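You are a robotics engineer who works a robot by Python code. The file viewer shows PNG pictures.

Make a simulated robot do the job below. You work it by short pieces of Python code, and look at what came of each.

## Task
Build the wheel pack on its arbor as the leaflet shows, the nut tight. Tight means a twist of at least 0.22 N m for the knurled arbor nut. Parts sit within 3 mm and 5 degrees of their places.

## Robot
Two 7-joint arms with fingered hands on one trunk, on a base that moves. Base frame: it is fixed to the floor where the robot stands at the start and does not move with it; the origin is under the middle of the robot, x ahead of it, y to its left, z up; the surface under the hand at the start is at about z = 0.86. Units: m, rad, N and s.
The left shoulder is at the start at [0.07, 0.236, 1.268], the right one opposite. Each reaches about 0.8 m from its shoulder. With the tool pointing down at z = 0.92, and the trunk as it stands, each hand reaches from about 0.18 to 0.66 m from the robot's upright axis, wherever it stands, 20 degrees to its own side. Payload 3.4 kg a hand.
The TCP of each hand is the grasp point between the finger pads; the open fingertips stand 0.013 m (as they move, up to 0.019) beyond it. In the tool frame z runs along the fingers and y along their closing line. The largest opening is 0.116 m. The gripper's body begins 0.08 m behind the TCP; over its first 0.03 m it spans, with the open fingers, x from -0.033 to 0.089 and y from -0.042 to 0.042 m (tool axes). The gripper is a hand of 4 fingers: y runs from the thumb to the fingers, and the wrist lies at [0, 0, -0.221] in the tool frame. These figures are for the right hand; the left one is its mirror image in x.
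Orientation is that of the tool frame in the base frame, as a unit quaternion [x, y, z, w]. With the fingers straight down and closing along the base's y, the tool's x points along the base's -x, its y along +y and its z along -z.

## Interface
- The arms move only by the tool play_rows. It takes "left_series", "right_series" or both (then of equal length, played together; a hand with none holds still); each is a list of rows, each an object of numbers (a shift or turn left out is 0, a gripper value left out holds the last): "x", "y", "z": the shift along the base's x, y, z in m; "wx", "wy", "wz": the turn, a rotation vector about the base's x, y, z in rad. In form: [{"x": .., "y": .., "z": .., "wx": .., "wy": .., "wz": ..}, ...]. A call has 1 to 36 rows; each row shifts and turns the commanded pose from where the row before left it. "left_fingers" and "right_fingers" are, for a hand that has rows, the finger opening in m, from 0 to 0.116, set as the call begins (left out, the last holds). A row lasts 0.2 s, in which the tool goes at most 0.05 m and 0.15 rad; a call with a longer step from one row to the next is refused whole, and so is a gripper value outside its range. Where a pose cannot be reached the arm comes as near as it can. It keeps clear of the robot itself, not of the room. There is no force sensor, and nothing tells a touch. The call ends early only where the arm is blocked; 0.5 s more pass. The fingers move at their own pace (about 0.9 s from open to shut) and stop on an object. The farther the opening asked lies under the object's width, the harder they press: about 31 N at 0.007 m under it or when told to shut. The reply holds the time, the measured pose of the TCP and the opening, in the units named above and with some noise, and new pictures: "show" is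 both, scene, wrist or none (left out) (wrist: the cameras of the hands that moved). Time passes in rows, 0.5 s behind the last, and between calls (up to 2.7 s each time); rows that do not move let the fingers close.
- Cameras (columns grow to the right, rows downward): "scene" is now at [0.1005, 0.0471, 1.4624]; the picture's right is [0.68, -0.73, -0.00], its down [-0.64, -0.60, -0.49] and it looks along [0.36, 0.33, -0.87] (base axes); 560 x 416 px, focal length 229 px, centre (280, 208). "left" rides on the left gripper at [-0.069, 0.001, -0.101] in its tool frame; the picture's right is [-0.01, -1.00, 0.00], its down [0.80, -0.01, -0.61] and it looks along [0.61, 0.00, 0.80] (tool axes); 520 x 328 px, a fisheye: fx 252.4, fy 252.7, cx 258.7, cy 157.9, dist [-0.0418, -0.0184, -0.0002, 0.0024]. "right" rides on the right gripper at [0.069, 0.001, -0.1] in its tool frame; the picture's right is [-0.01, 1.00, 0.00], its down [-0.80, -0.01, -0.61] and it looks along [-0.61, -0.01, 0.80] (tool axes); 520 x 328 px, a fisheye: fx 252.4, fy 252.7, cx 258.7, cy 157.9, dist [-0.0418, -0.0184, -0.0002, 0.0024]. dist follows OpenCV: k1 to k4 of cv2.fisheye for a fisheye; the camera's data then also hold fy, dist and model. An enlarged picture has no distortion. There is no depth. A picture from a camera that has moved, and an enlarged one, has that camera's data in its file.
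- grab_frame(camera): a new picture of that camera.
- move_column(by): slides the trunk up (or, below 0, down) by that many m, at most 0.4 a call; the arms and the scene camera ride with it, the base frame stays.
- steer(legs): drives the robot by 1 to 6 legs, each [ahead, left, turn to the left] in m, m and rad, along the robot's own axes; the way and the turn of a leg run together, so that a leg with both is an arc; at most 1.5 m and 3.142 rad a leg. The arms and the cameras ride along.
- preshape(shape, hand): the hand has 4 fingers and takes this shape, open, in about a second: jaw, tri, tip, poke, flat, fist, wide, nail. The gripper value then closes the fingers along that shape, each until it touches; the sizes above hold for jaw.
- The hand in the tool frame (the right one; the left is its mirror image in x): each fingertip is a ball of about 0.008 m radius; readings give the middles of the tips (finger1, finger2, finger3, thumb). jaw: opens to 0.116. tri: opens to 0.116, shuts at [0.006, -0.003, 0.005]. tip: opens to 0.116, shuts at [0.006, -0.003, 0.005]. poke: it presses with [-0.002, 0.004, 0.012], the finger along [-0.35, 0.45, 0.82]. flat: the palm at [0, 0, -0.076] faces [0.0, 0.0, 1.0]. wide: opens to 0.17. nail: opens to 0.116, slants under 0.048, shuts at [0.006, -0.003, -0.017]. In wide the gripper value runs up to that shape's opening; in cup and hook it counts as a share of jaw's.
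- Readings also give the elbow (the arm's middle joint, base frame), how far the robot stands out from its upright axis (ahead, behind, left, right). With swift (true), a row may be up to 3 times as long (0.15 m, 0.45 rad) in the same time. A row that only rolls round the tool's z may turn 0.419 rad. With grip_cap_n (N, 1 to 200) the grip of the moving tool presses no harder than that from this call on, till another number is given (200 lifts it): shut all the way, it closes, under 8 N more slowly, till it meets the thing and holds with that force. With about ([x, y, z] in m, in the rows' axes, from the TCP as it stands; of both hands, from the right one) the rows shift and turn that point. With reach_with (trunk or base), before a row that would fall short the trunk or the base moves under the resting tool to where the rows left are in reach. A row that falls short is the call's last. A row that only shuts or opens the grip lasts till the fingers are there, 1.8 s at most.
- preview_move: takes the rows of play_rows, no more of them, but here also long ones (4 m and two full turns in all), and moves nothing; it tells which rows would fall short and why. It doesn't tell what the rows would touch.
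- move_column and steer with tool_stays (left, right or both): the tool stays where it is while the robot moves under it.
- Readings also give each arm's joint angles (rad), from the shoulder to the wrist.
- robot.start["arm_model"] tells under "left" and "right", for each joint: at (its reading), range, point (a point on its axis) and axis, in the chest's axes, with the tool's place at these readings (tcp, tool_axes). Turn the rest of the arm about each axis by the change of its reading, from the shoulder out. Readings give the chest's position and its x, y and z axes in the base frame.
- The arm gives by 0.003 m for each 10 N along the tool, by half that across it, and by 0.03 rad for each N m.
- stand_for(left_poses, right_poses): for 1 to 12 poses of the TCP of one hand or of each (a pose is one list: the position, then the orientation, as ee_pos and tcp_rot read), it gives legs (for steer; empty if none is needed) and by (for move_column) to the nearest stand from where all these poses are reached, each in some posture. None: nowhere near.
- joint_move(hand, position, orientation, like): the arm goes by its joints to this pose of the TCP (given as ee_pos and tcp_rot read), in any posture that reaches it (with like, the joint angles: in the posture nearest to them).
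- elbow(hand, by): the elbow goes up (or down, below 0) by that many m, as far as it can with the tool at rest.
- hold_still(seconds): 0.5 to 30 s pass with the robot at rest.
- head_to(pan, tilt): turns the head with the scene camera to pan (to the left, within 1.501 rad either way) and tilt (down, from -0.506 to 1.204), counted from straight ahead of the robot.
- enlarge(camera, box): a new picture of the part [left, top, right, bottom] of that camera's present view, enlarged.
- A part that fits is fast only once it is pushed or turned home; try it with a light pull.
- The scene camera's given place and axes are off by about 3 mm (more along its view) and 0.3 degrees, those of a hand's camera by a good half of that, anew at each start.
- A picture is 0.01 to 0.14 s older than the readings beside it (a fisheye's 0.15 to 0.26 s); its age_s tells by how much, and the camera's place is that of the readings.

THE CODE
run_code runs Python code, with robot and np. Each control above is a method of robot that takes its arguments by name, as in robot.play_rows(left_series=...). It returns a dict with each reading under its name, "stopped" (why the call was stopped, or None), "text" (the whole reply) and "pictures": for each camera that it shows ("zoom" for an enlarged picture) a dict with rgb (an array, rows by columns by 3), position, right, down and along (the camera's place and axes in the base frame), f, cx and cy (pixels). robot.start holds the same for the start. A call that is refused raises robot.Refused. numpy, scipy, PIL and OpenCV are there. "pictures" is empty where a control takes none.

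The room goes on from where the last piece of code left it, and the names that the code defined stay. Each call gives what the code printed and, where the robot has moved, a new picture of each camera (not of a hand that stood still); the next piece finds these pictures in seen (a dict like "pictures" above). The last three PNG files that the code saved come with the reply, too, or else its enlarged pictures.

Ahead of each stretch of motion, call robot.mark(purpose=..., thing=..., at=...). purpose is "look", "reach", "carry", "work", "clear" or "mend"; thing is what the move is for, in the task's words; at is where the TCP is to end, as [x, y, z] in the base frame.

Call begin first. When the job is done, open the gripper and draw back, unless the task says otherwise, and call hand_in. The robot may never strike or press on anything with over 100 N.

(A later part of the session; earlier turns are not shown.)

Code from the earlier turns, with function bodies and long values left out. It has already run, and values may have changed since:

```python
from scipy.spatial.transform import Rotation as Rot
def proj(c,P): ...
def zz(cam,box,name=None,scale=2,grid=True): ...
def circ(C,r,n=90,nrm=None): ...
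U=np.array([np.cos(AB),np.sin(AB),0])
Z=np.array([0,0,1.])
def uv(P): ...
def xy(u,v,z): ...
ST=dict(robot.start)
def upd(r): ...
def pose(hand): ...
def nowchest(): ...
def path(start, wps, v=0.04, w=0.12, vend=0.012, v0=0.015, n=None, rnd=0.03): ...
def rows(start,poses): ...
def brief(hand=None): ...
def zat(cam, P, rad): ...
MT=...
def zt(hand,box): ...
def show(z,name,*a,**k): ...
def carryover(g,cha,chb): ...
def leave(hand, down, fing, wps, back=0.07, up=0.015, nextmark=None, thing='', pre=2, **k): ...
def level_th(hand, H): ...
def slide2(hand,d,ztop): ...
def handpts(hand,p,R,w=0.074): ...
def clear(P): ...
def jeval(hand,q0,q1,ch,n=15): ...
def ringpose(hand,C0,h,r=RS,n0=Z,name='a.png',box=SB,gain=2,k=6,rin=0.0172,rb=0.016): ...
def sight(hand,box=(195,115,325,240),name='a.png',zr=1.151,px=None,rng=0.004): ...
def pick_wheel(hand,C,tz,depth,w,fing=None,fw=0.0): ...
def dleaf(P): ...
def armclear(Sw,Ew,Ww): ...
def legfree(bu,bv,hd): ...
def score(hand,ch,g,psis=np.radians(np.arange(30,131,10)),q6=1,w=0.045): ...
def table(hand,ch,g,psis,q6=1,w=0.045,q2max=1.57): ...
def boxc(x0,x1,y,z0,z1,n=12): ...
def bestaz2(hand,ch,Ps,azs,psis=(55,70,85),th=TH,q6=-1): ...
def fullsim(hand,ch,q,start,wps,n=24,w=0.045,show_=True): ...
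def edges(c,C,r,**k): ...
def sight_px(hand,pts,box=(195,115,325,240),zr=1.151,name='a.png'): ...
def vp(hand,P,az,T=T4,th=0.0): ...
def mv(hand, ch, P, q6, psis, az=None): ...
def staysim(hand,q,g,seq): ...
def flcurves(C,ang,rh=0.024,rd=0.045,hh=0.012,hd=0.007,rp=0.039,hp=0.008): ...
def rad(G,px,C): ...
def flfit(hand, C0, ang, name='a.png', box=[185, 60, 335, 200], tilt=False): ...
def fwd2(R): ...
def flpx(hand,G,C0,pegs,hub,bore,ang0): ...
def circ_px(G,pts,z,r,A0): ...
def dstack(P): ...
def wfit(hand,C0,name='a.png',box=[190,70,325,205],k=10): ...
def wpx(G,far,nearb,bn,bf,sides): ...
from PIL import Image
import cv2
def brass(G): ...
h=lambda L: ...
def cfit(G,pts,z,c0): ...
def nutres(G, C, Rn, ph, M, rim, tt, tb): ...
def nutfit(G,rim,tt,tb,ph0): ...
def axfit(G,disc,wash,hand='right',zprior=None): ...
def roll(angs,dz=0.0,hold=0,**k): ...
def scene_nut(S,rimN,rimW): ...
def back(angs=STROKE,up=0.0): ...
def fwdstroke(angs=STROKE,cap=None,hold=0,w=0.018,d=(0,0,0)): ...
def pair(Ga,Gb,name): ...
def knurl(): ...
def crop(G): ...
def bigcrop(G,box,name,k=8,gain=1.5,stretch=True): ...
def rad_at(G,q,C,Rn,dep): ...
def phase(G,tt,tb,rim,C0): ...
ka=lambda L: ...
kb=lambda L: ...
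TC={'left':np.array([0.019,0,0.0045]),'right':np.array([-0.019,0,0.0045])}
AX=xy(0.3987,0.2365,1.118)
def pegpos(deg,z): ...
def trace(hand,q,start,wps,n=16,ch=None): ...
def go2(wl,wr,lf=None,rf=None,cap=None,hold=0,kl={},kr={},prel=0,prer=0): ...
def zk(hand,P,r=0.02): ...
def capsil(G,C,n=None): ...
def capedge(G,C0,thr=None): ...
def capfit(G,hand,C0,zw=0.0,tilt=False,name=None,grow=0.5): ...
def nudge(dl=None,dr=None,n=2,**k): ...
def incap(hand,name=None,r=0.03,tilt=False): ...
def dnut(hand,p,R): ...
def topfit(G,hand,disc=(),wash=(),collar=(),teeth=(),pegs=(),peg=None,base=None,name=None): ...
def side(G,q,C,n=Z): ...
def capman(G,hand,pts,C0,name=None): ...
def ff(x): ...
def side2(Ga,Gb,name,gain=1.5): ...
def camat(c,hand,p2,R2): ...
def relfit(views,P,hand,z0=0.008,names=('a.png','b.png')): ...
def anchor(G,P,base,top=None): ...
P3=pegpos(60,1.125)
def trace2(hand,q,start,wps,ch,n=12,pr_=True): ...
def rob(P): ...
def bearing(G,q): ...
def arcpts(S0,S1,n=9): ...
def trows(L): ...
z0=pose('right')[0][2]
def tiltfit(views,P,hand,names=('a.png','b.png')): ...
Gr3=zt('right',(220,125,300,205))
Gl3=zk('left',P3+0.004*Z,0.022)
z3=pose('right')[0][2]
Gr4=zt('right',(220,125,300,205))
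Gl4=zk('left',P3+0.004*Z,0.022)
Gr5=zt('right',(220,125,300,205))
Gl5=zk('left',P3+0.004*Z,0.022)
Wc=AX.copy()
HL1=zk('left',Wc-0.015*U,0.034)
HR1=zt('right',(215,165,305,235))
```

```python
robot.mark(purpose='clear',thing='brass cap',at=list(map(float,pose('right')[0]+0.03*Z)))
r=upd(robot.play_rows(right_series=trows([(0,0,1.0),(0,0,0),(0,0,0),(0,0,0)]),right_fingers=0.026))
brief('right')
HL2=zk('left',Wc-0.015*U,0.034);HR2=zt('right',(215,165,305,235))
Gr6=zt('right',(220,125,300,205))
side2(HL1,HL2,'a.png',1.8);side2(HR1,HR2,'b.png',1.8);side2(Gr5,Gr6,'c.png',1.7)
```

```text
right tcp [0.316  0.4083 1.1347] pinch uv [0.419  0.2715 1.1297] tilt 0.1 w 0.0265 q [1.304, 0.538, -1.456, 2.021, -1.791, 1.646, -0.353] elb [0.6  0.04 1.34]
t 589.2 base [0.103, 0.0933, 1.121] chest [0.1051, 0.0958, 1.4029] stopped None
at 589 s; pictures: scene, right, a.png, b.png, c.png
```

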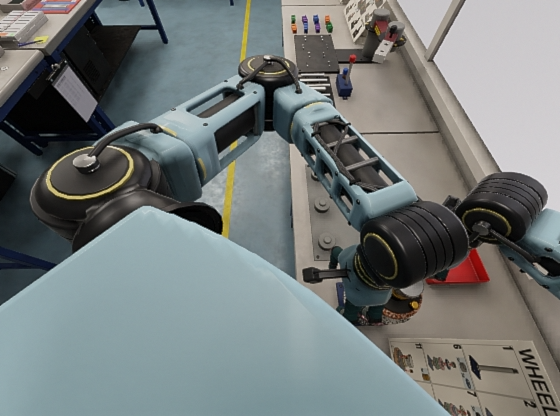

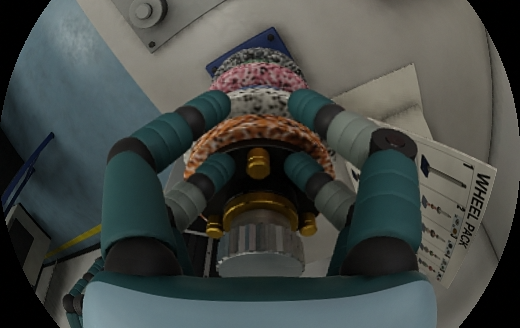

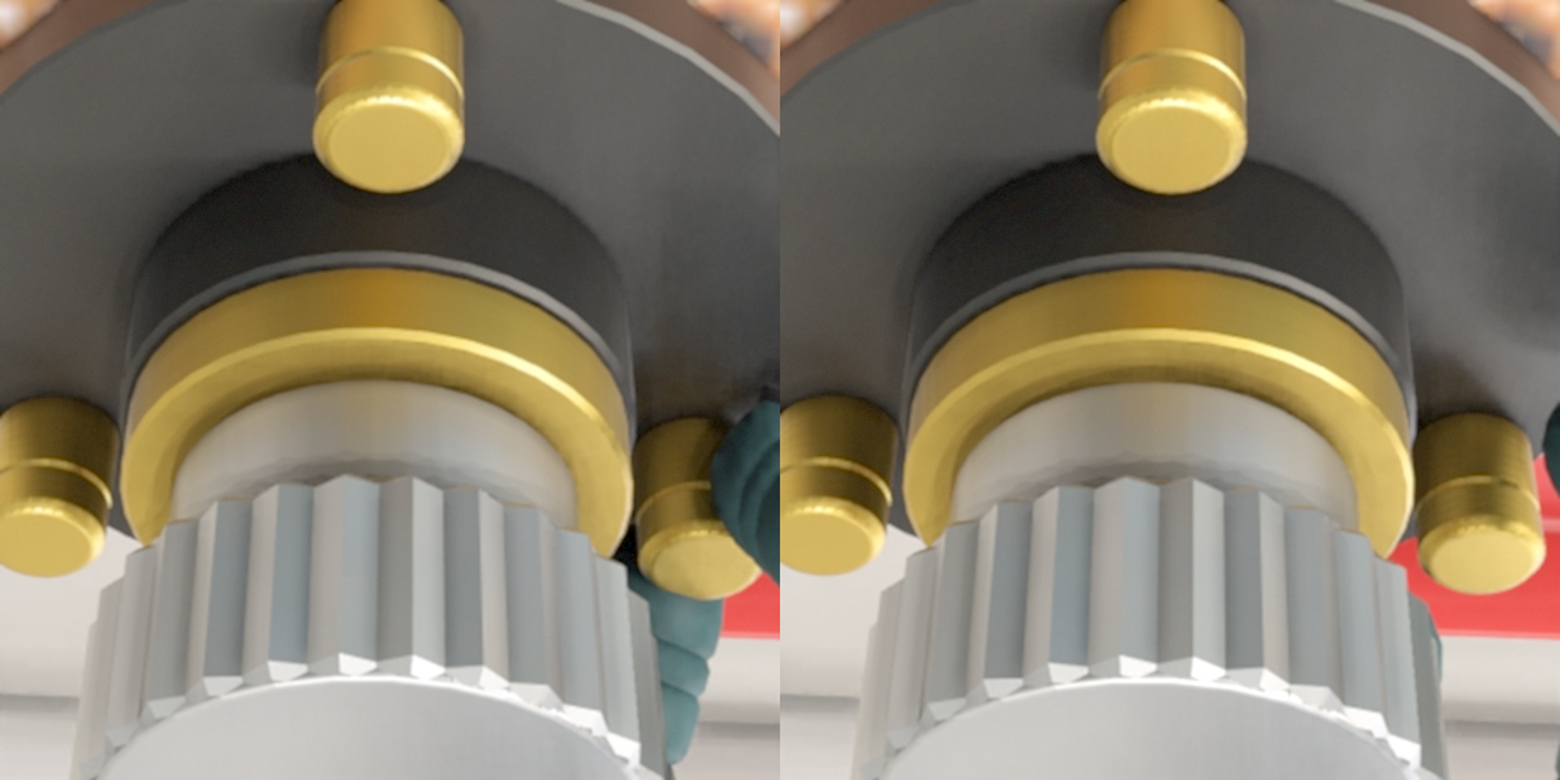

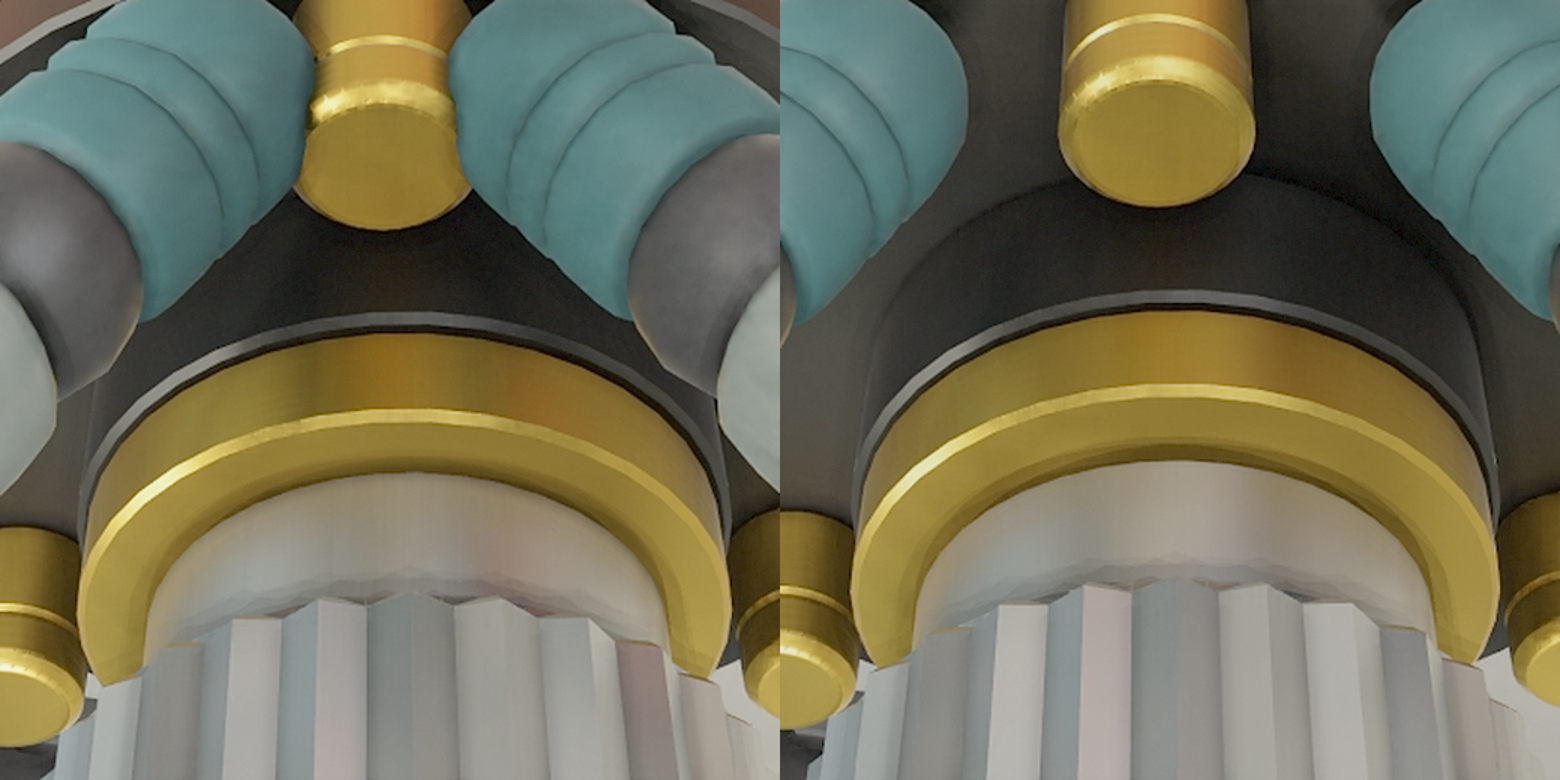

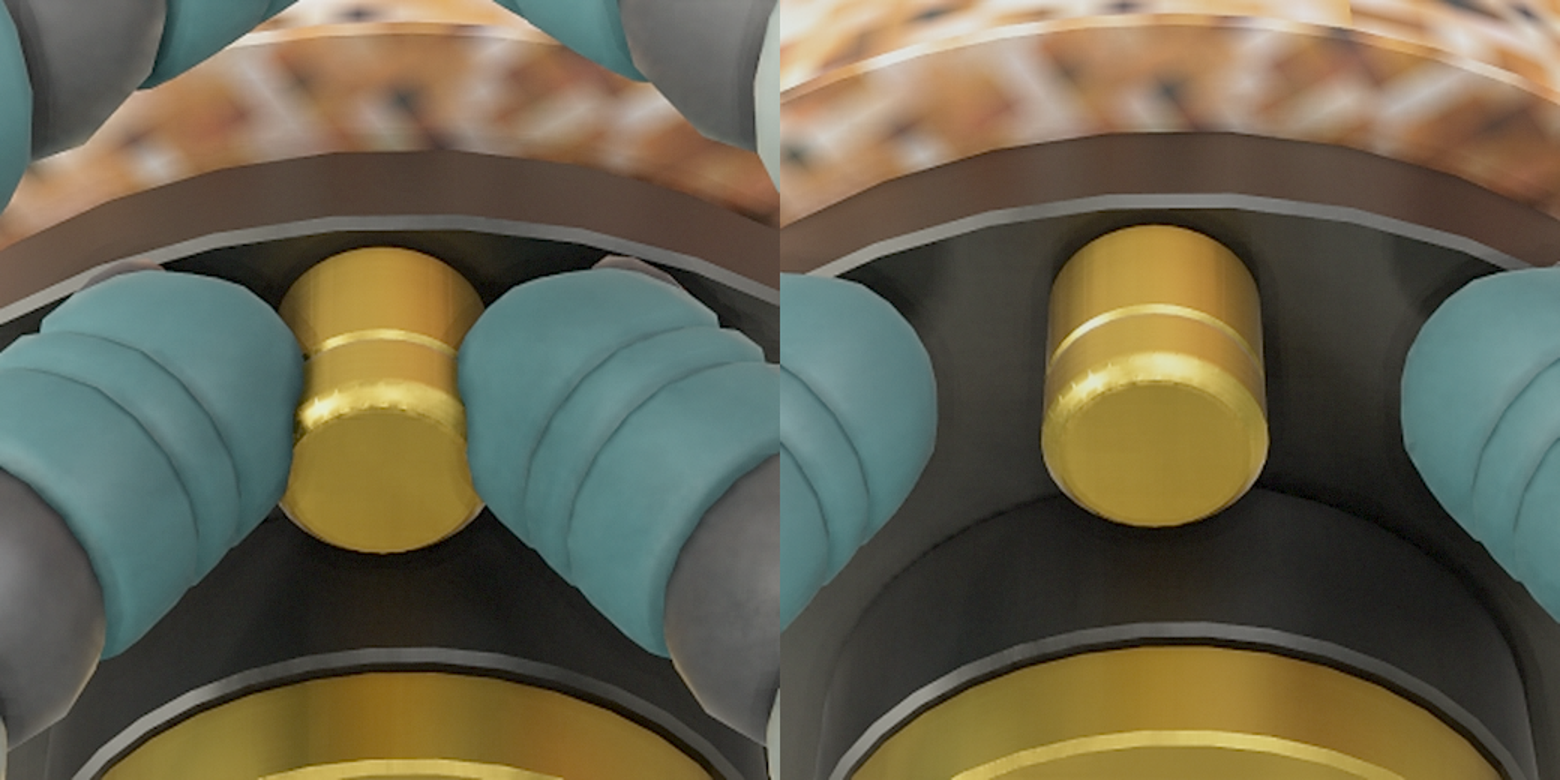

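```python
pr_,Rr=pose('right');pl_,Rl=pose('left')
wr=[(pr_+Rr@np.array([0.006,0,-0.028]),Rr),vp('right',xy(0.54,0.27,1.22),0.6,TC['right'])]
wl=[vp('left',xy(0.235,0.35,1.21),-3.1-0.5,TC['left'])]
print(uv(pl_),uv(wl[0][0]),Rot.from_matrix(wl[0][1]@Rl.T).as_rotvec())
trace2('right',np.array(ST['right_joint angles']),pose('right'),wr,nowchest(),n=6)
trace2('left',np.array(ST['left_joint angles']),pose('left'),wl,nowchest(),n=5)
print([round(dnut('right',a,b),3) for a,b in path(pose('right'),wr,rnd=0.015)])
print(robot.preview_move(left_series=rows(pose('left'),path(pose('left'),wl,n=10)),right_series=rows(pose('right'),path(pose('right'),wr,n=10,rnd=0.015)))['text'][:400])
```

```text
[0.2866 0.2319 1.1692] [0.218  0.3584 1.2145] [ 0.00549542 -0.00848655 -0.50188439]
[0.436 0.29  1.151] [ 1.33  0.54 -1.43  2.   -1.75  1.67 -0.36] True elb [0.6  0.03 1.35] arm 0.149 hand 0.169
[0.457 0.29  1.175] [ 1.37  0.57 -1.38  1.97 -1.7   1.71 -0.35] True elb [0.6  0.03 1.36] arm 0.175 hand 0.165
[0.493 0.287 1.193] [ 1.39  0.64 -1.34  1.93 -1.66  1.74 -0.32] True elb [0.61 0.01 1.37] arm 0.184 hand 0.149
[0.523 0.284 1.208] [ 1.42  0.68 -1.31  1.88 -1.64  1.76 -0.31] True elb [ 0.61 -0.    1.37] arm 0.191 hand 0.138
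[0.544 0.282 1.218] [ 1.43  0.71 -1.3   1.84 -1.62  1.78 -0.3 ] True elb [ 0.62 -0.01  1.38] arm 0.196 hand 0.133
[0.556 0.281 1.224] [ 1.44  0.72 -1.29  1.82 -1.62  1.79 -0.29] True elb [ 0.62 -0.01  1.38] arm 0.199 hand 0.132
[0.276 0.251 1.176] [ 1.42  0.43 -1.49  2.38  1.5  -1.68 -0.46] True elb [0.13 0.52 1.37] arm 0.197 hand 0.295
[0.257 0.287 1.189] [ 1.44  0.6  -1.44  2.46  1.55 -1.69 -0.7 ] True elb [0.08 0.53 1.37] arm 0.221 hand 0.331
[0.238 0.321 1.201] [ 1.43  0.77 -1.37  2.48  1.61 -1.72 -0.97] False elb [0.04 0.54 1.38] arm 0.246 hand 0.369
[0.225 0.345 1.21 ] [ 1.42  0.88 -1.31  2.48  1.64 -1.74 -1.17] False elb [0.01 0.54 1.38] arm 0.265 hand 0.395
[0.218 0.358 1.214] [ 1.41  0.94 -1.27  2.48  1.66 -1.76 -1.29] False elb [-0.01  0.54  1.38] arm 0.278 hand 0.411
[np.float64(0.012), np.float64(0.019), np.float64(0.04), np.float64(0.067), np.float64(0.09), np.float64(0.107), np.float64(0.117)]
left hand would fall short: row 8 (row 8: joint 4 at its end (1 is at the shoulder); short by 0.014 m and 0.035 rad; the last pose is in reach with the trunk moved by -0.05 m; with reach_with the robot looks for a place from which the rows are in reach)
left fingertips at the last pose, as now bent (base frame): [[0.069, 0.374, 1.21], [0.106, 0.368, 1.21], [0.117, 0.444, 1.209], [0.079, 0.449, 1.2
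at 589 s; pictures: scene
```

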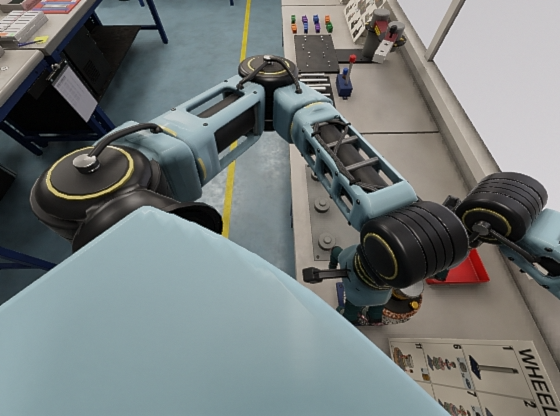

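```python
wl=[vp('left',xy(0.29,0.39,1.20),-3.1-0.6,TC['left'])]
trace2('left',np.array(ST['left_joint angles']),pose('left'),wl,nowchest(),n=5)
robot.mark(purpose='clear',thing='wheel pack',at=list(map(float,wr[-1][0])))
r=go2(wl,wr,lf=0.08,rf=0.06,kl=dict(v=0.03),kr=dict(v=0.03,rnd=0.015))
brief()
```

```text
[0.285 0.258 1.175] [ 1.42  0.43 -1.49  2.35  1.49 -1.68 -0.51] True elb [0.13 0.52 1.37] arm 0.192 hand 0.289
[0.281 0.304 1.184] [ 1.44  0.6  -1.45  2.36  1.53 -1.68 -0.83] True elb [0.08 0.53 1.37] arm 0.210 hand 0.316
[0.278 0.35  1.194] [ 1.45  0.75 -1.42  2.33  1.56 -1.68 -1.17] True elb [0.04 0.54 1.38] arm 0.234 hand 0.348
[0.275 0.382 1.201] [ 1.46  0.84 -1.39  2.3   1.58 -1.69 -1.41] True elb [0.02 0.54 1.39] arm 0.254 hand 0.373
[0.274 0.4   1.204] [ 1.47  0.88 -1.38  2.27  1.59 -1.69 -1.54] True elb [0.01 0.54 1.39] arm 0.266 hand 0.387
left tcp [0.1322 0.4646 1.2051] pinch uv [0.2881 0.3892 1.2001] tilt 0.1 w 0.0793 q [1.454, 0.878, -1.363, 2.288, 1.588, -1.707, -1.522] elb [0.01 0.54 1.39]
right tcp [0.4384 0.442  1.2251] pinch uv [0.5398 0.2704 1.2201] tilt 0.1 w 0.0592 q [1.443, 0.724, -1.283, 1.827, -1.616, 1.792, -0.295] elb [ 0.62 -0.01  1.38]
t 591.4 base [0.103, 0.0933, 1.121] chest [0.1047, 0.0961, 1.4029] stopped None
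at 591 s; pictures: scene, right, left
```

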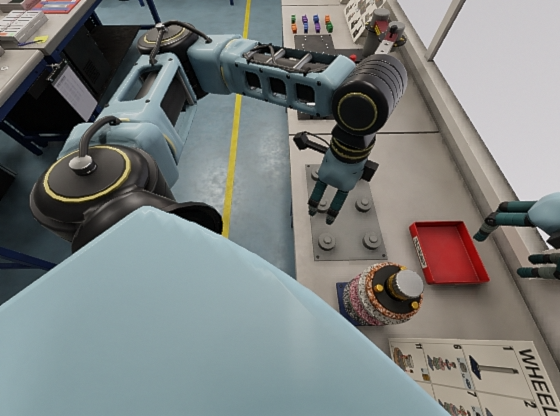

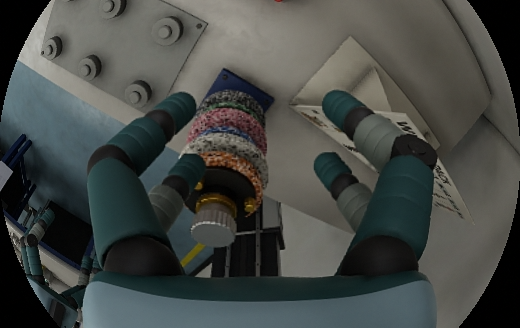

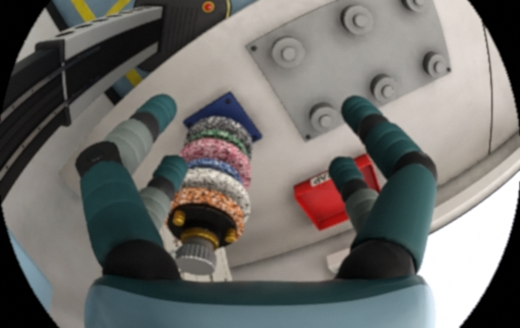

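```python
A=zz('left',(155,85,275,285));show(A,'a.png',gain=1.2)
B=zz('right',(170,60,290,255));show(B,'b.png',gain=1.5)
C_=zz('scene',(380,330,560,416));show(C_,'c.png',gain=1.0)
import os;print(sorted(os.listdir('.'))[:200])
```

```text
['.link', '.mark', '.new', '.shown', 'a.png', 'b.png', 'c.png', 'd.png', 'l.png', 'now.json', 'pics', 'printed.txt', 's.png']
at 591 s; pictures: a.png, b.png, c.png
```

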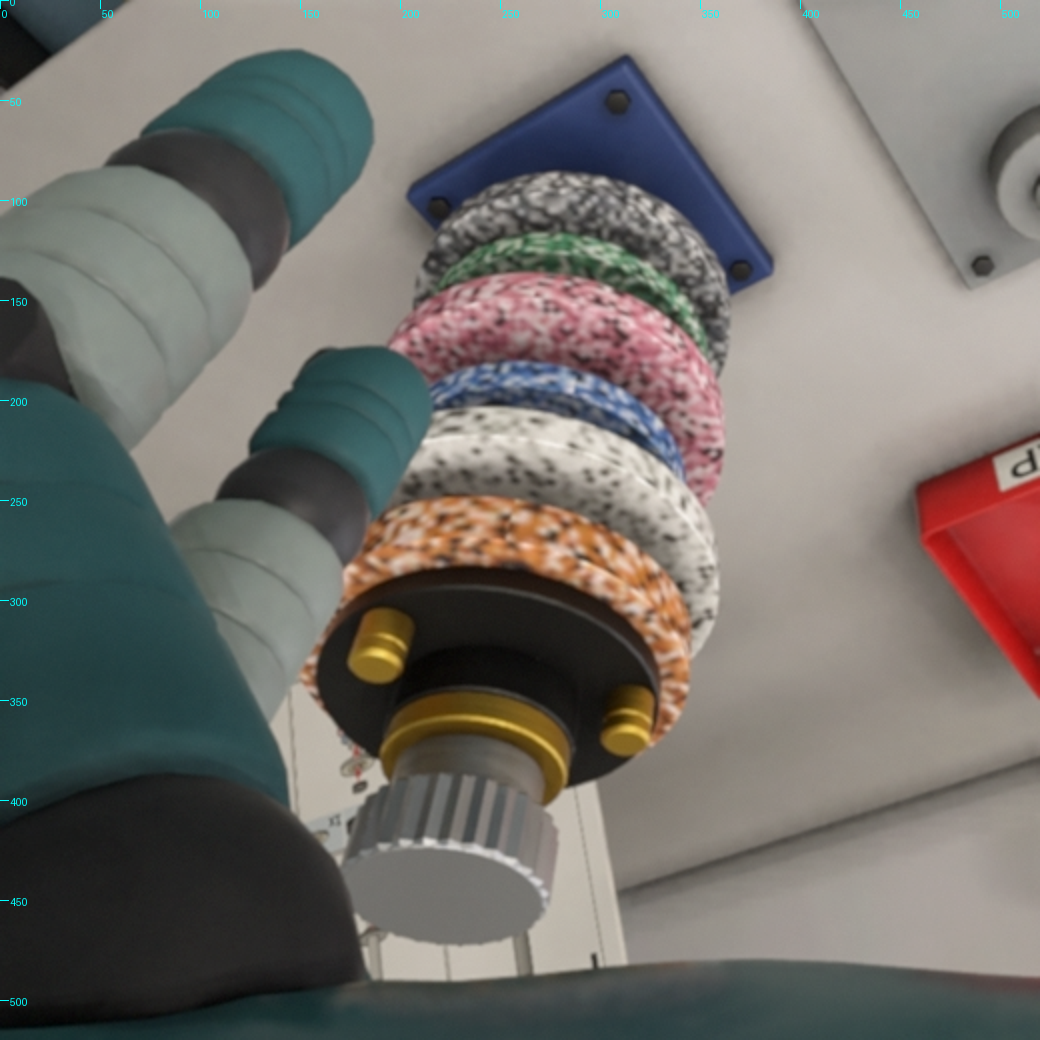

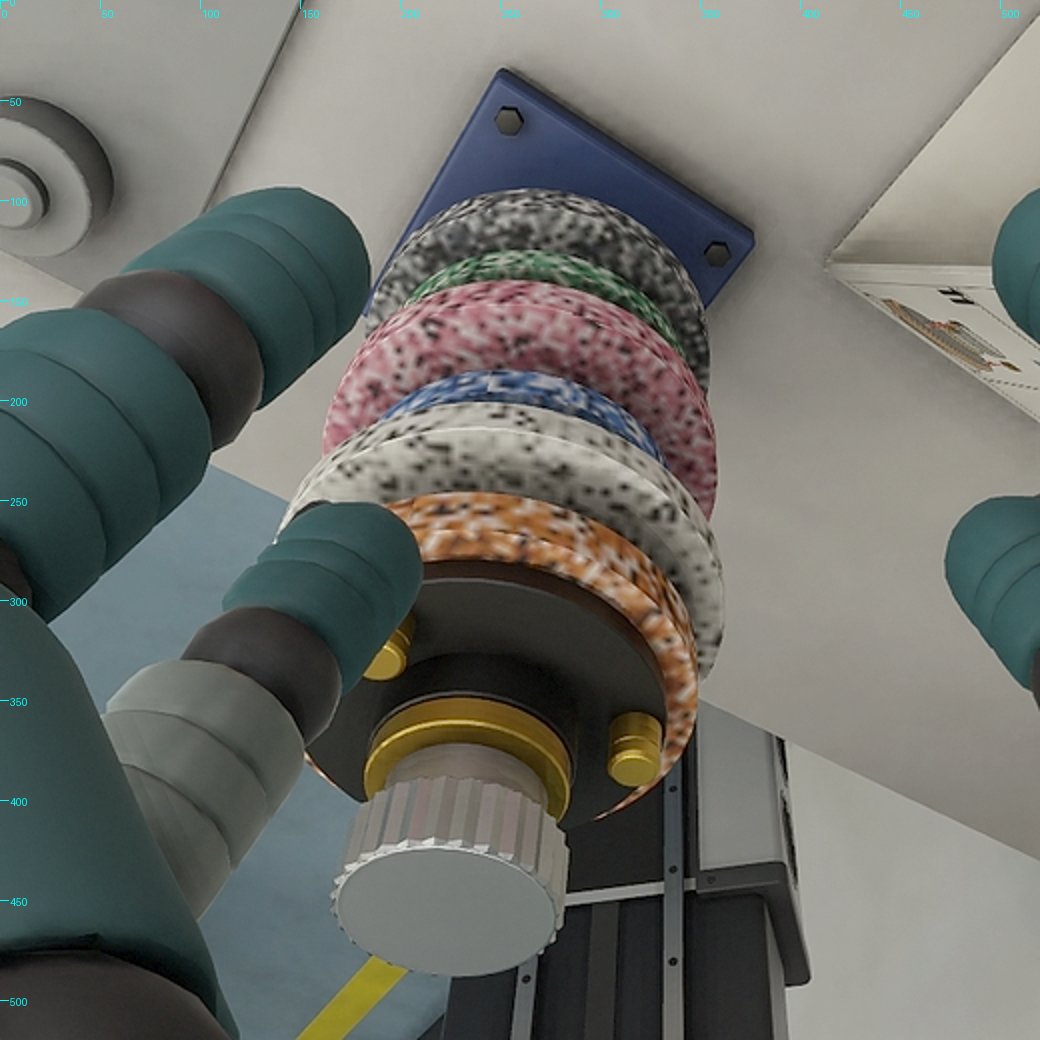

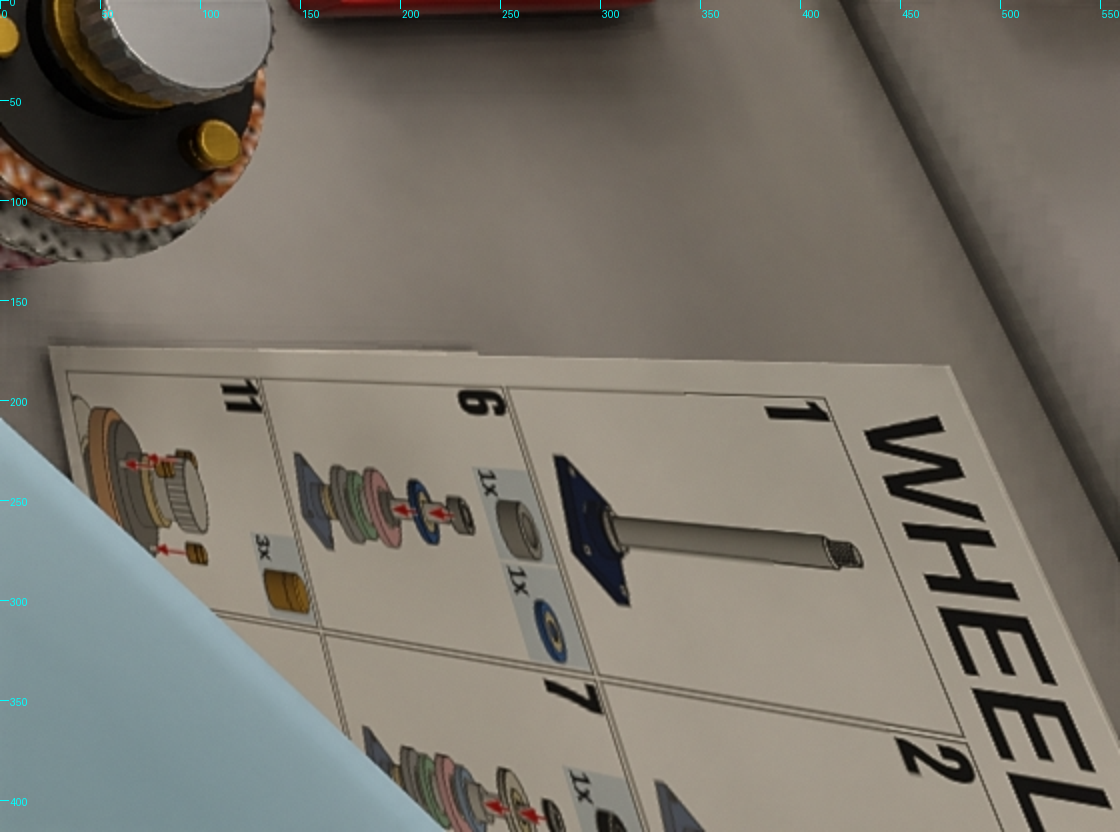

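```python
cn=np.array([xy(0.455,0.143,0.865),xy(0.455,-0.275,0.865),xy(0.61,-0.275,1.123),xy(0.61,0.143,1.123)])
cands=[]
def scan(name,o,d=0):
    if isinstance(o,dict):
        if 'rgb' in o and 'position' in o:
            try:
                H_,W_=o['rgb'].shape[:2]
                g=np.array([cn[0]+(cn[1]-cn[0])*a+(cn[3]-cn[0])*b for a in np.linspace(0.05,.95,7) for b in np.linspace(0.05,.95,5)])
                q=proj(o,g);ins=((q[:,0]>0)&(q[:,0]<W_)&(q[:,1]>0)&(q[:,1]<H_)&((g-np.array(o['position']))@np.array(o['along'])>0)).mean()
                if ins>0.1: cands.append((round(ins,2),int(cv2.contourArea(proj(o,cn).astype(np.float32))**.5),name,o))
            except Exception as e: pass
        elif d<2:
            for k_,v_ in o.items(): scan(name+'.'+str(k_),v_,d+1)
    elif isinstance(o,(list,tuple)) and d<2 and len(o)<40:
        for i_,v_ in enumerate(o): scan(name+'[%d]'%i_,v_,d+1)
for k_,v_ in list(globals().items()):
    if k_ not in('cands',) and not k_.startswith('_'): scan(k_,v_)
cands.sort(key=lambda a:-a[0]*min(a[1],1500))
print([c[:3] for c in cands[:25]])
```

```text
[(np.float64(0.29), 11562, 'GC0'), (np.float64(0.26), 22227, 'C_l'), (np.float64(0.31), 855, 'C_'), (np.float64(0.8), 311, 'A'), (np.float64(1.0), 193, 'ST.pictures.right'), (np.float64(1.0), 193, 's0.pictures.right'), (np.float64(1.0), 163, 'cL'), (np.float64(1.0), 146, 'sc'), (np.float64(1.0), 146, 'ST.pictures.scene'), (np.float64(1.0), 146, 'P_s'), (np.float64(1.0), 146, 's0.pictures.scene'), (np.float64(0.34), 419, 'A_s'), (np.float64(0.57), 248, 'GRc'), (np.float64(0.23), 510, 'C_s'), (np.float64(1.0), 108, 'seen.left'), (np.float64(0.57), 167, 'GLc'), (np.float64(0.31), 275, 'seen.scene'), (np.float64(1.0), 84, 'seen.right'), (np.float64(0.74), 109, 'Lg'), (np.float64(0.14),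 547, 'B_r'), (np.float64(1.0), 66, 'g'), (np.float64(0.91), 21, 'GO1')]
at 591 s; pictures: none, as the robot has not moved
```

```python
def leafimg(o,n=(1260,900)):
    a,b=np.meshgrid(np.linspace(-0.03,1.03,n[0]),np.linspace(1.03,-0.03,n[1]))
    g=cn[0]+a[...,None]*(cn[1]-cn[0])+b[...,None]*(cn[3]-cn[0]);q=proj(o,g.reshape(-1,3)).reshape(n[1],n[0],2).astype(np.float32)
    return cv2.remap(o['rgb'],q[...,0],q[...,1],cv2.INTER_CUBIC)
D={c[2]:c[3] for c in cands}
for nm,f_ in (('P_s','a.png'),('A_s','b.png'),('cL','c.png')): Image.fromarray(leafimg(D[nm])).save(f_)
```

```text
at 591 s; pictures: a.png, b.png, c.png
```

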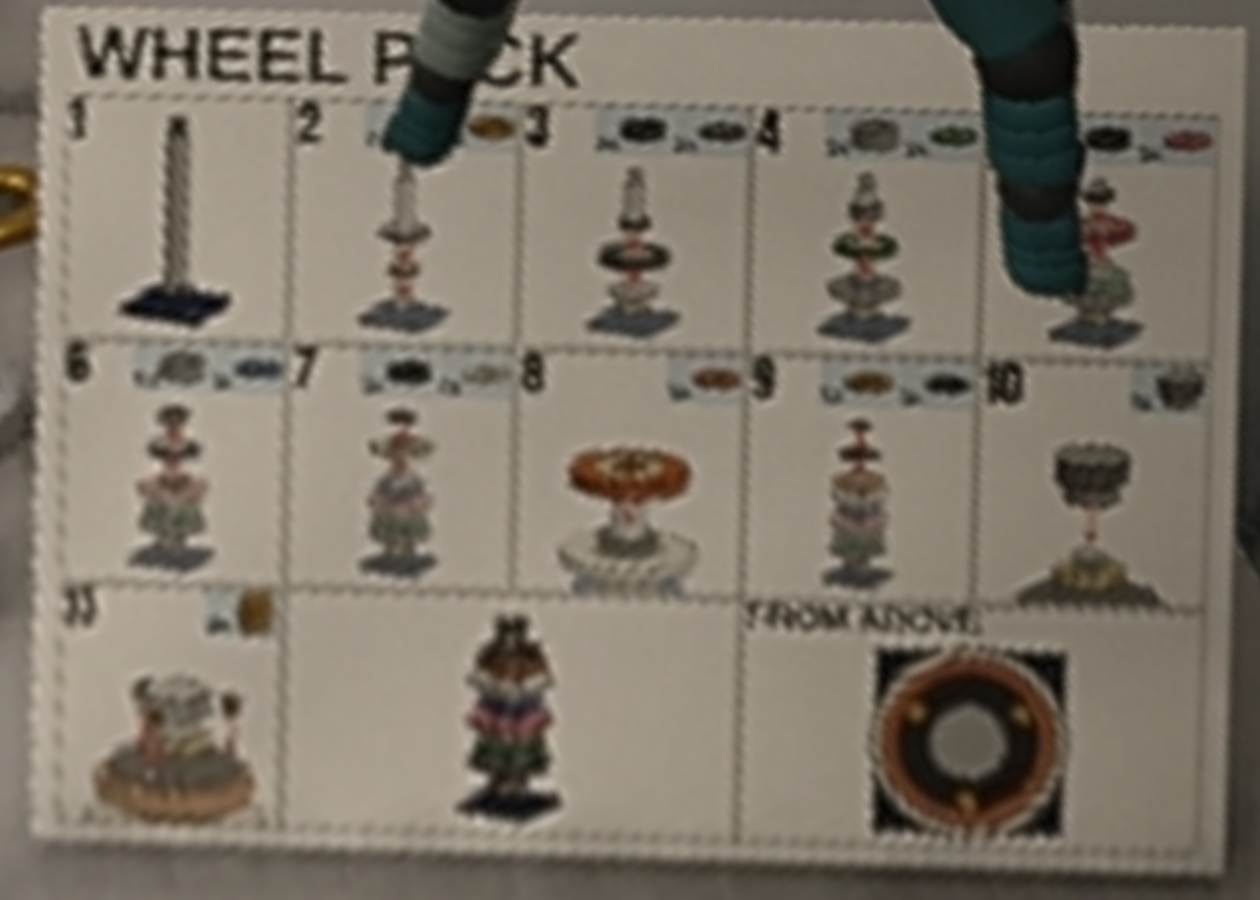

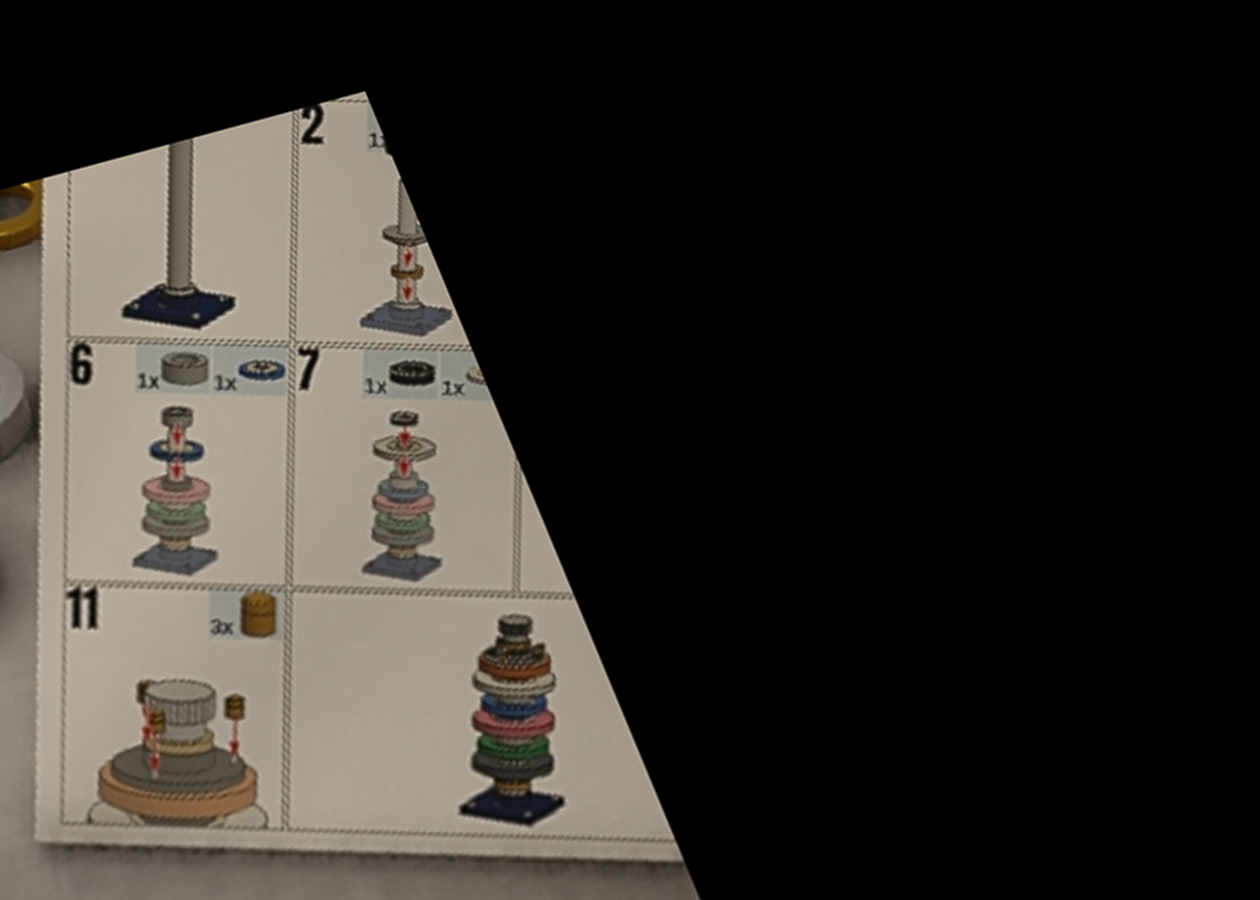

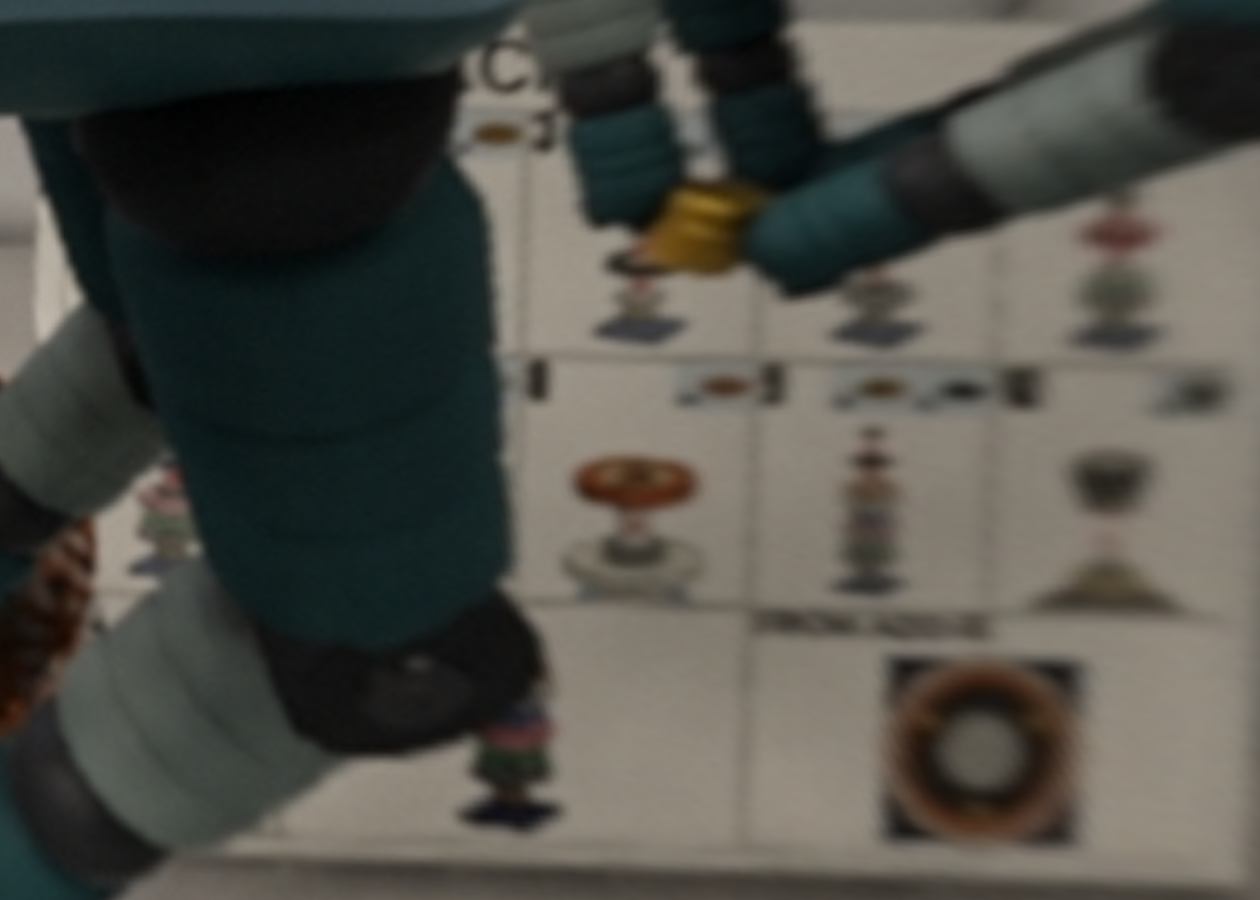

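```python
cv=[circ(pegpos(a,1.1318),0.0054) for a in (60,180,300)]+[circ(np.r_[AX[:2],1.1725],0.0235)]
for cam,f_ in (('scene','a.png'),('left','b.png'),('right','c.png')):
    G=zat(cam,np.r_[AX[:2],1.135],0.07)
    if cam!='scene': p,R=pose(cam);G['position']=p+R@MT[cam]
    show(G,f_,gain=1.4,curves=cv)
```

```text
at 591 s; pictures: a.png, b.png, c.png
```

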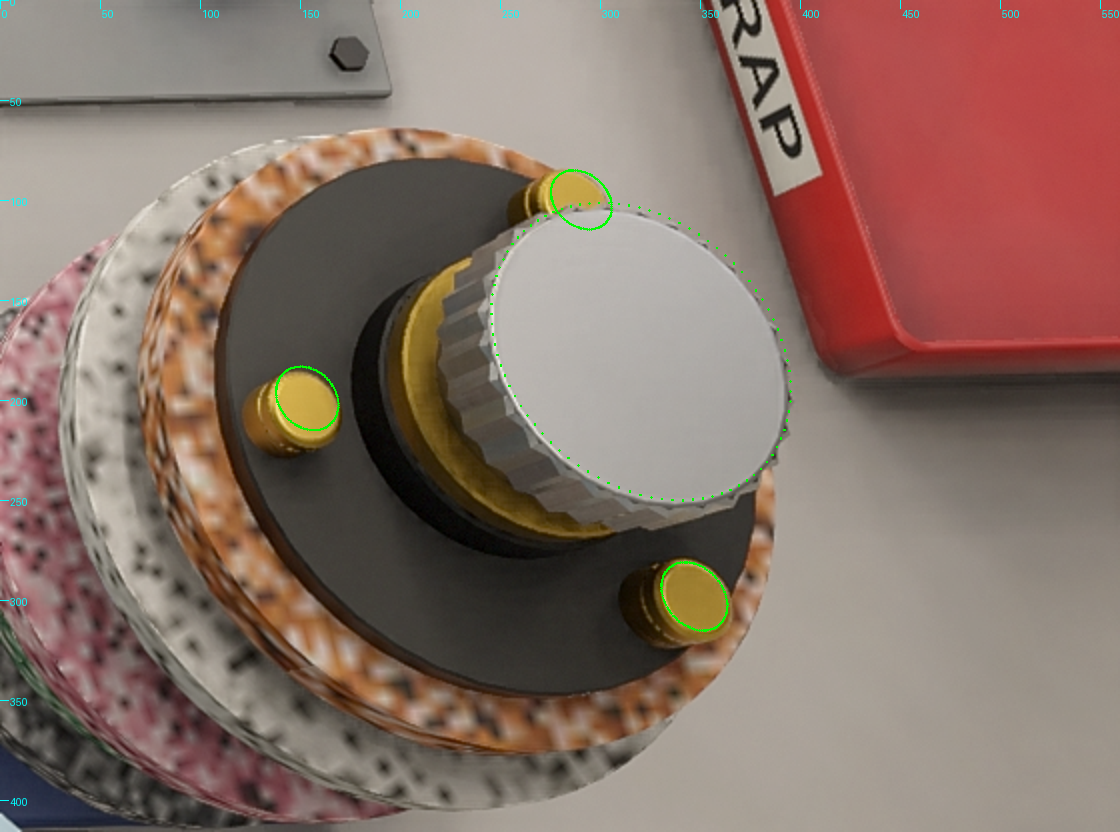

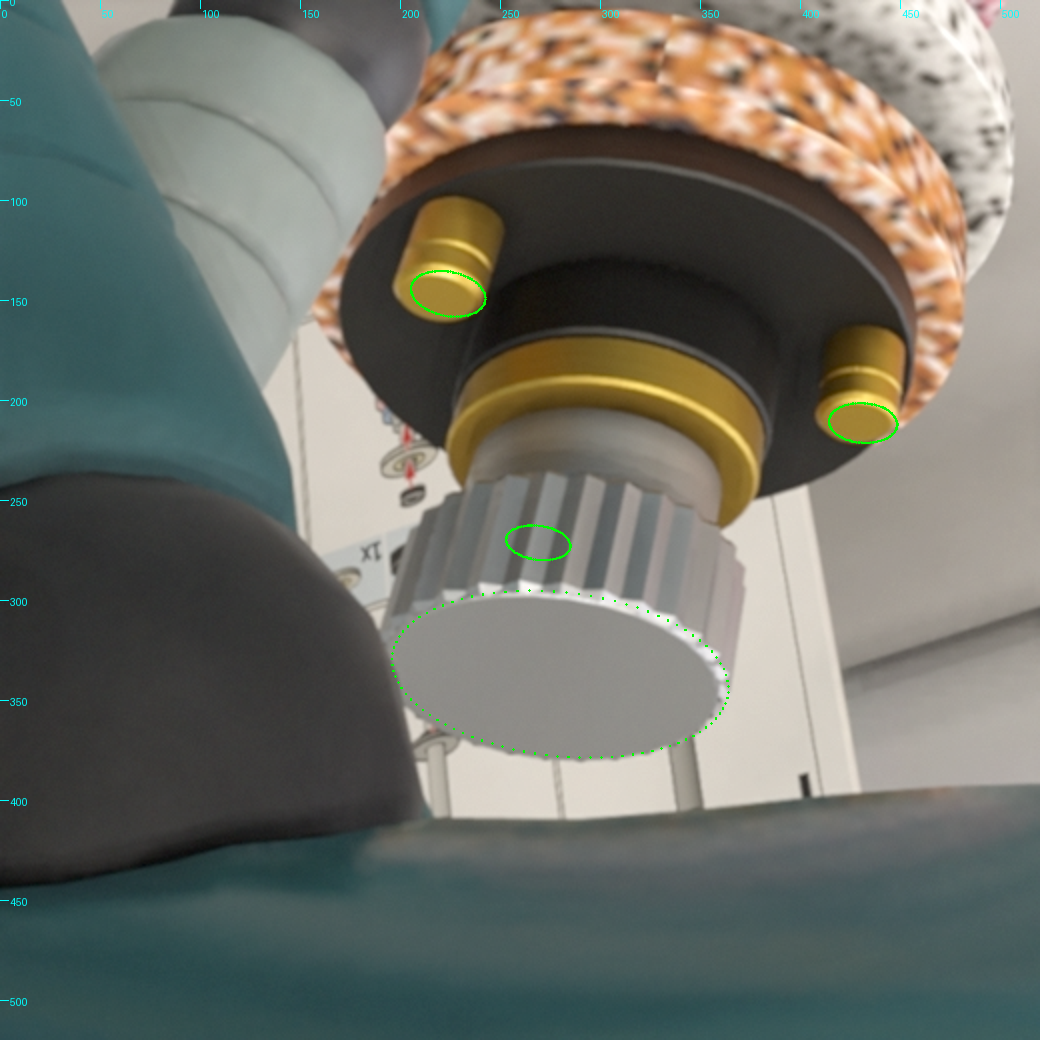

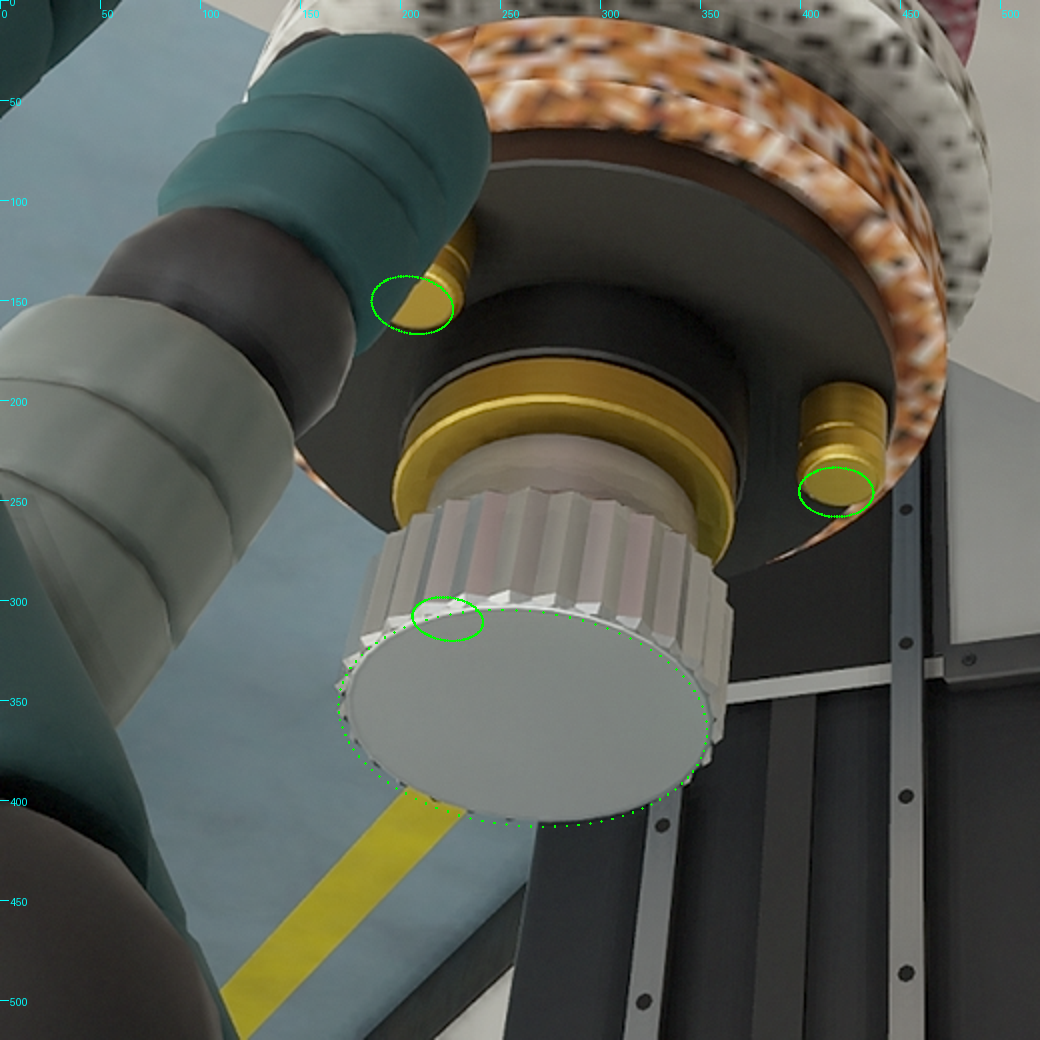

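Request:
hand_in()

```text
Handed in.
```

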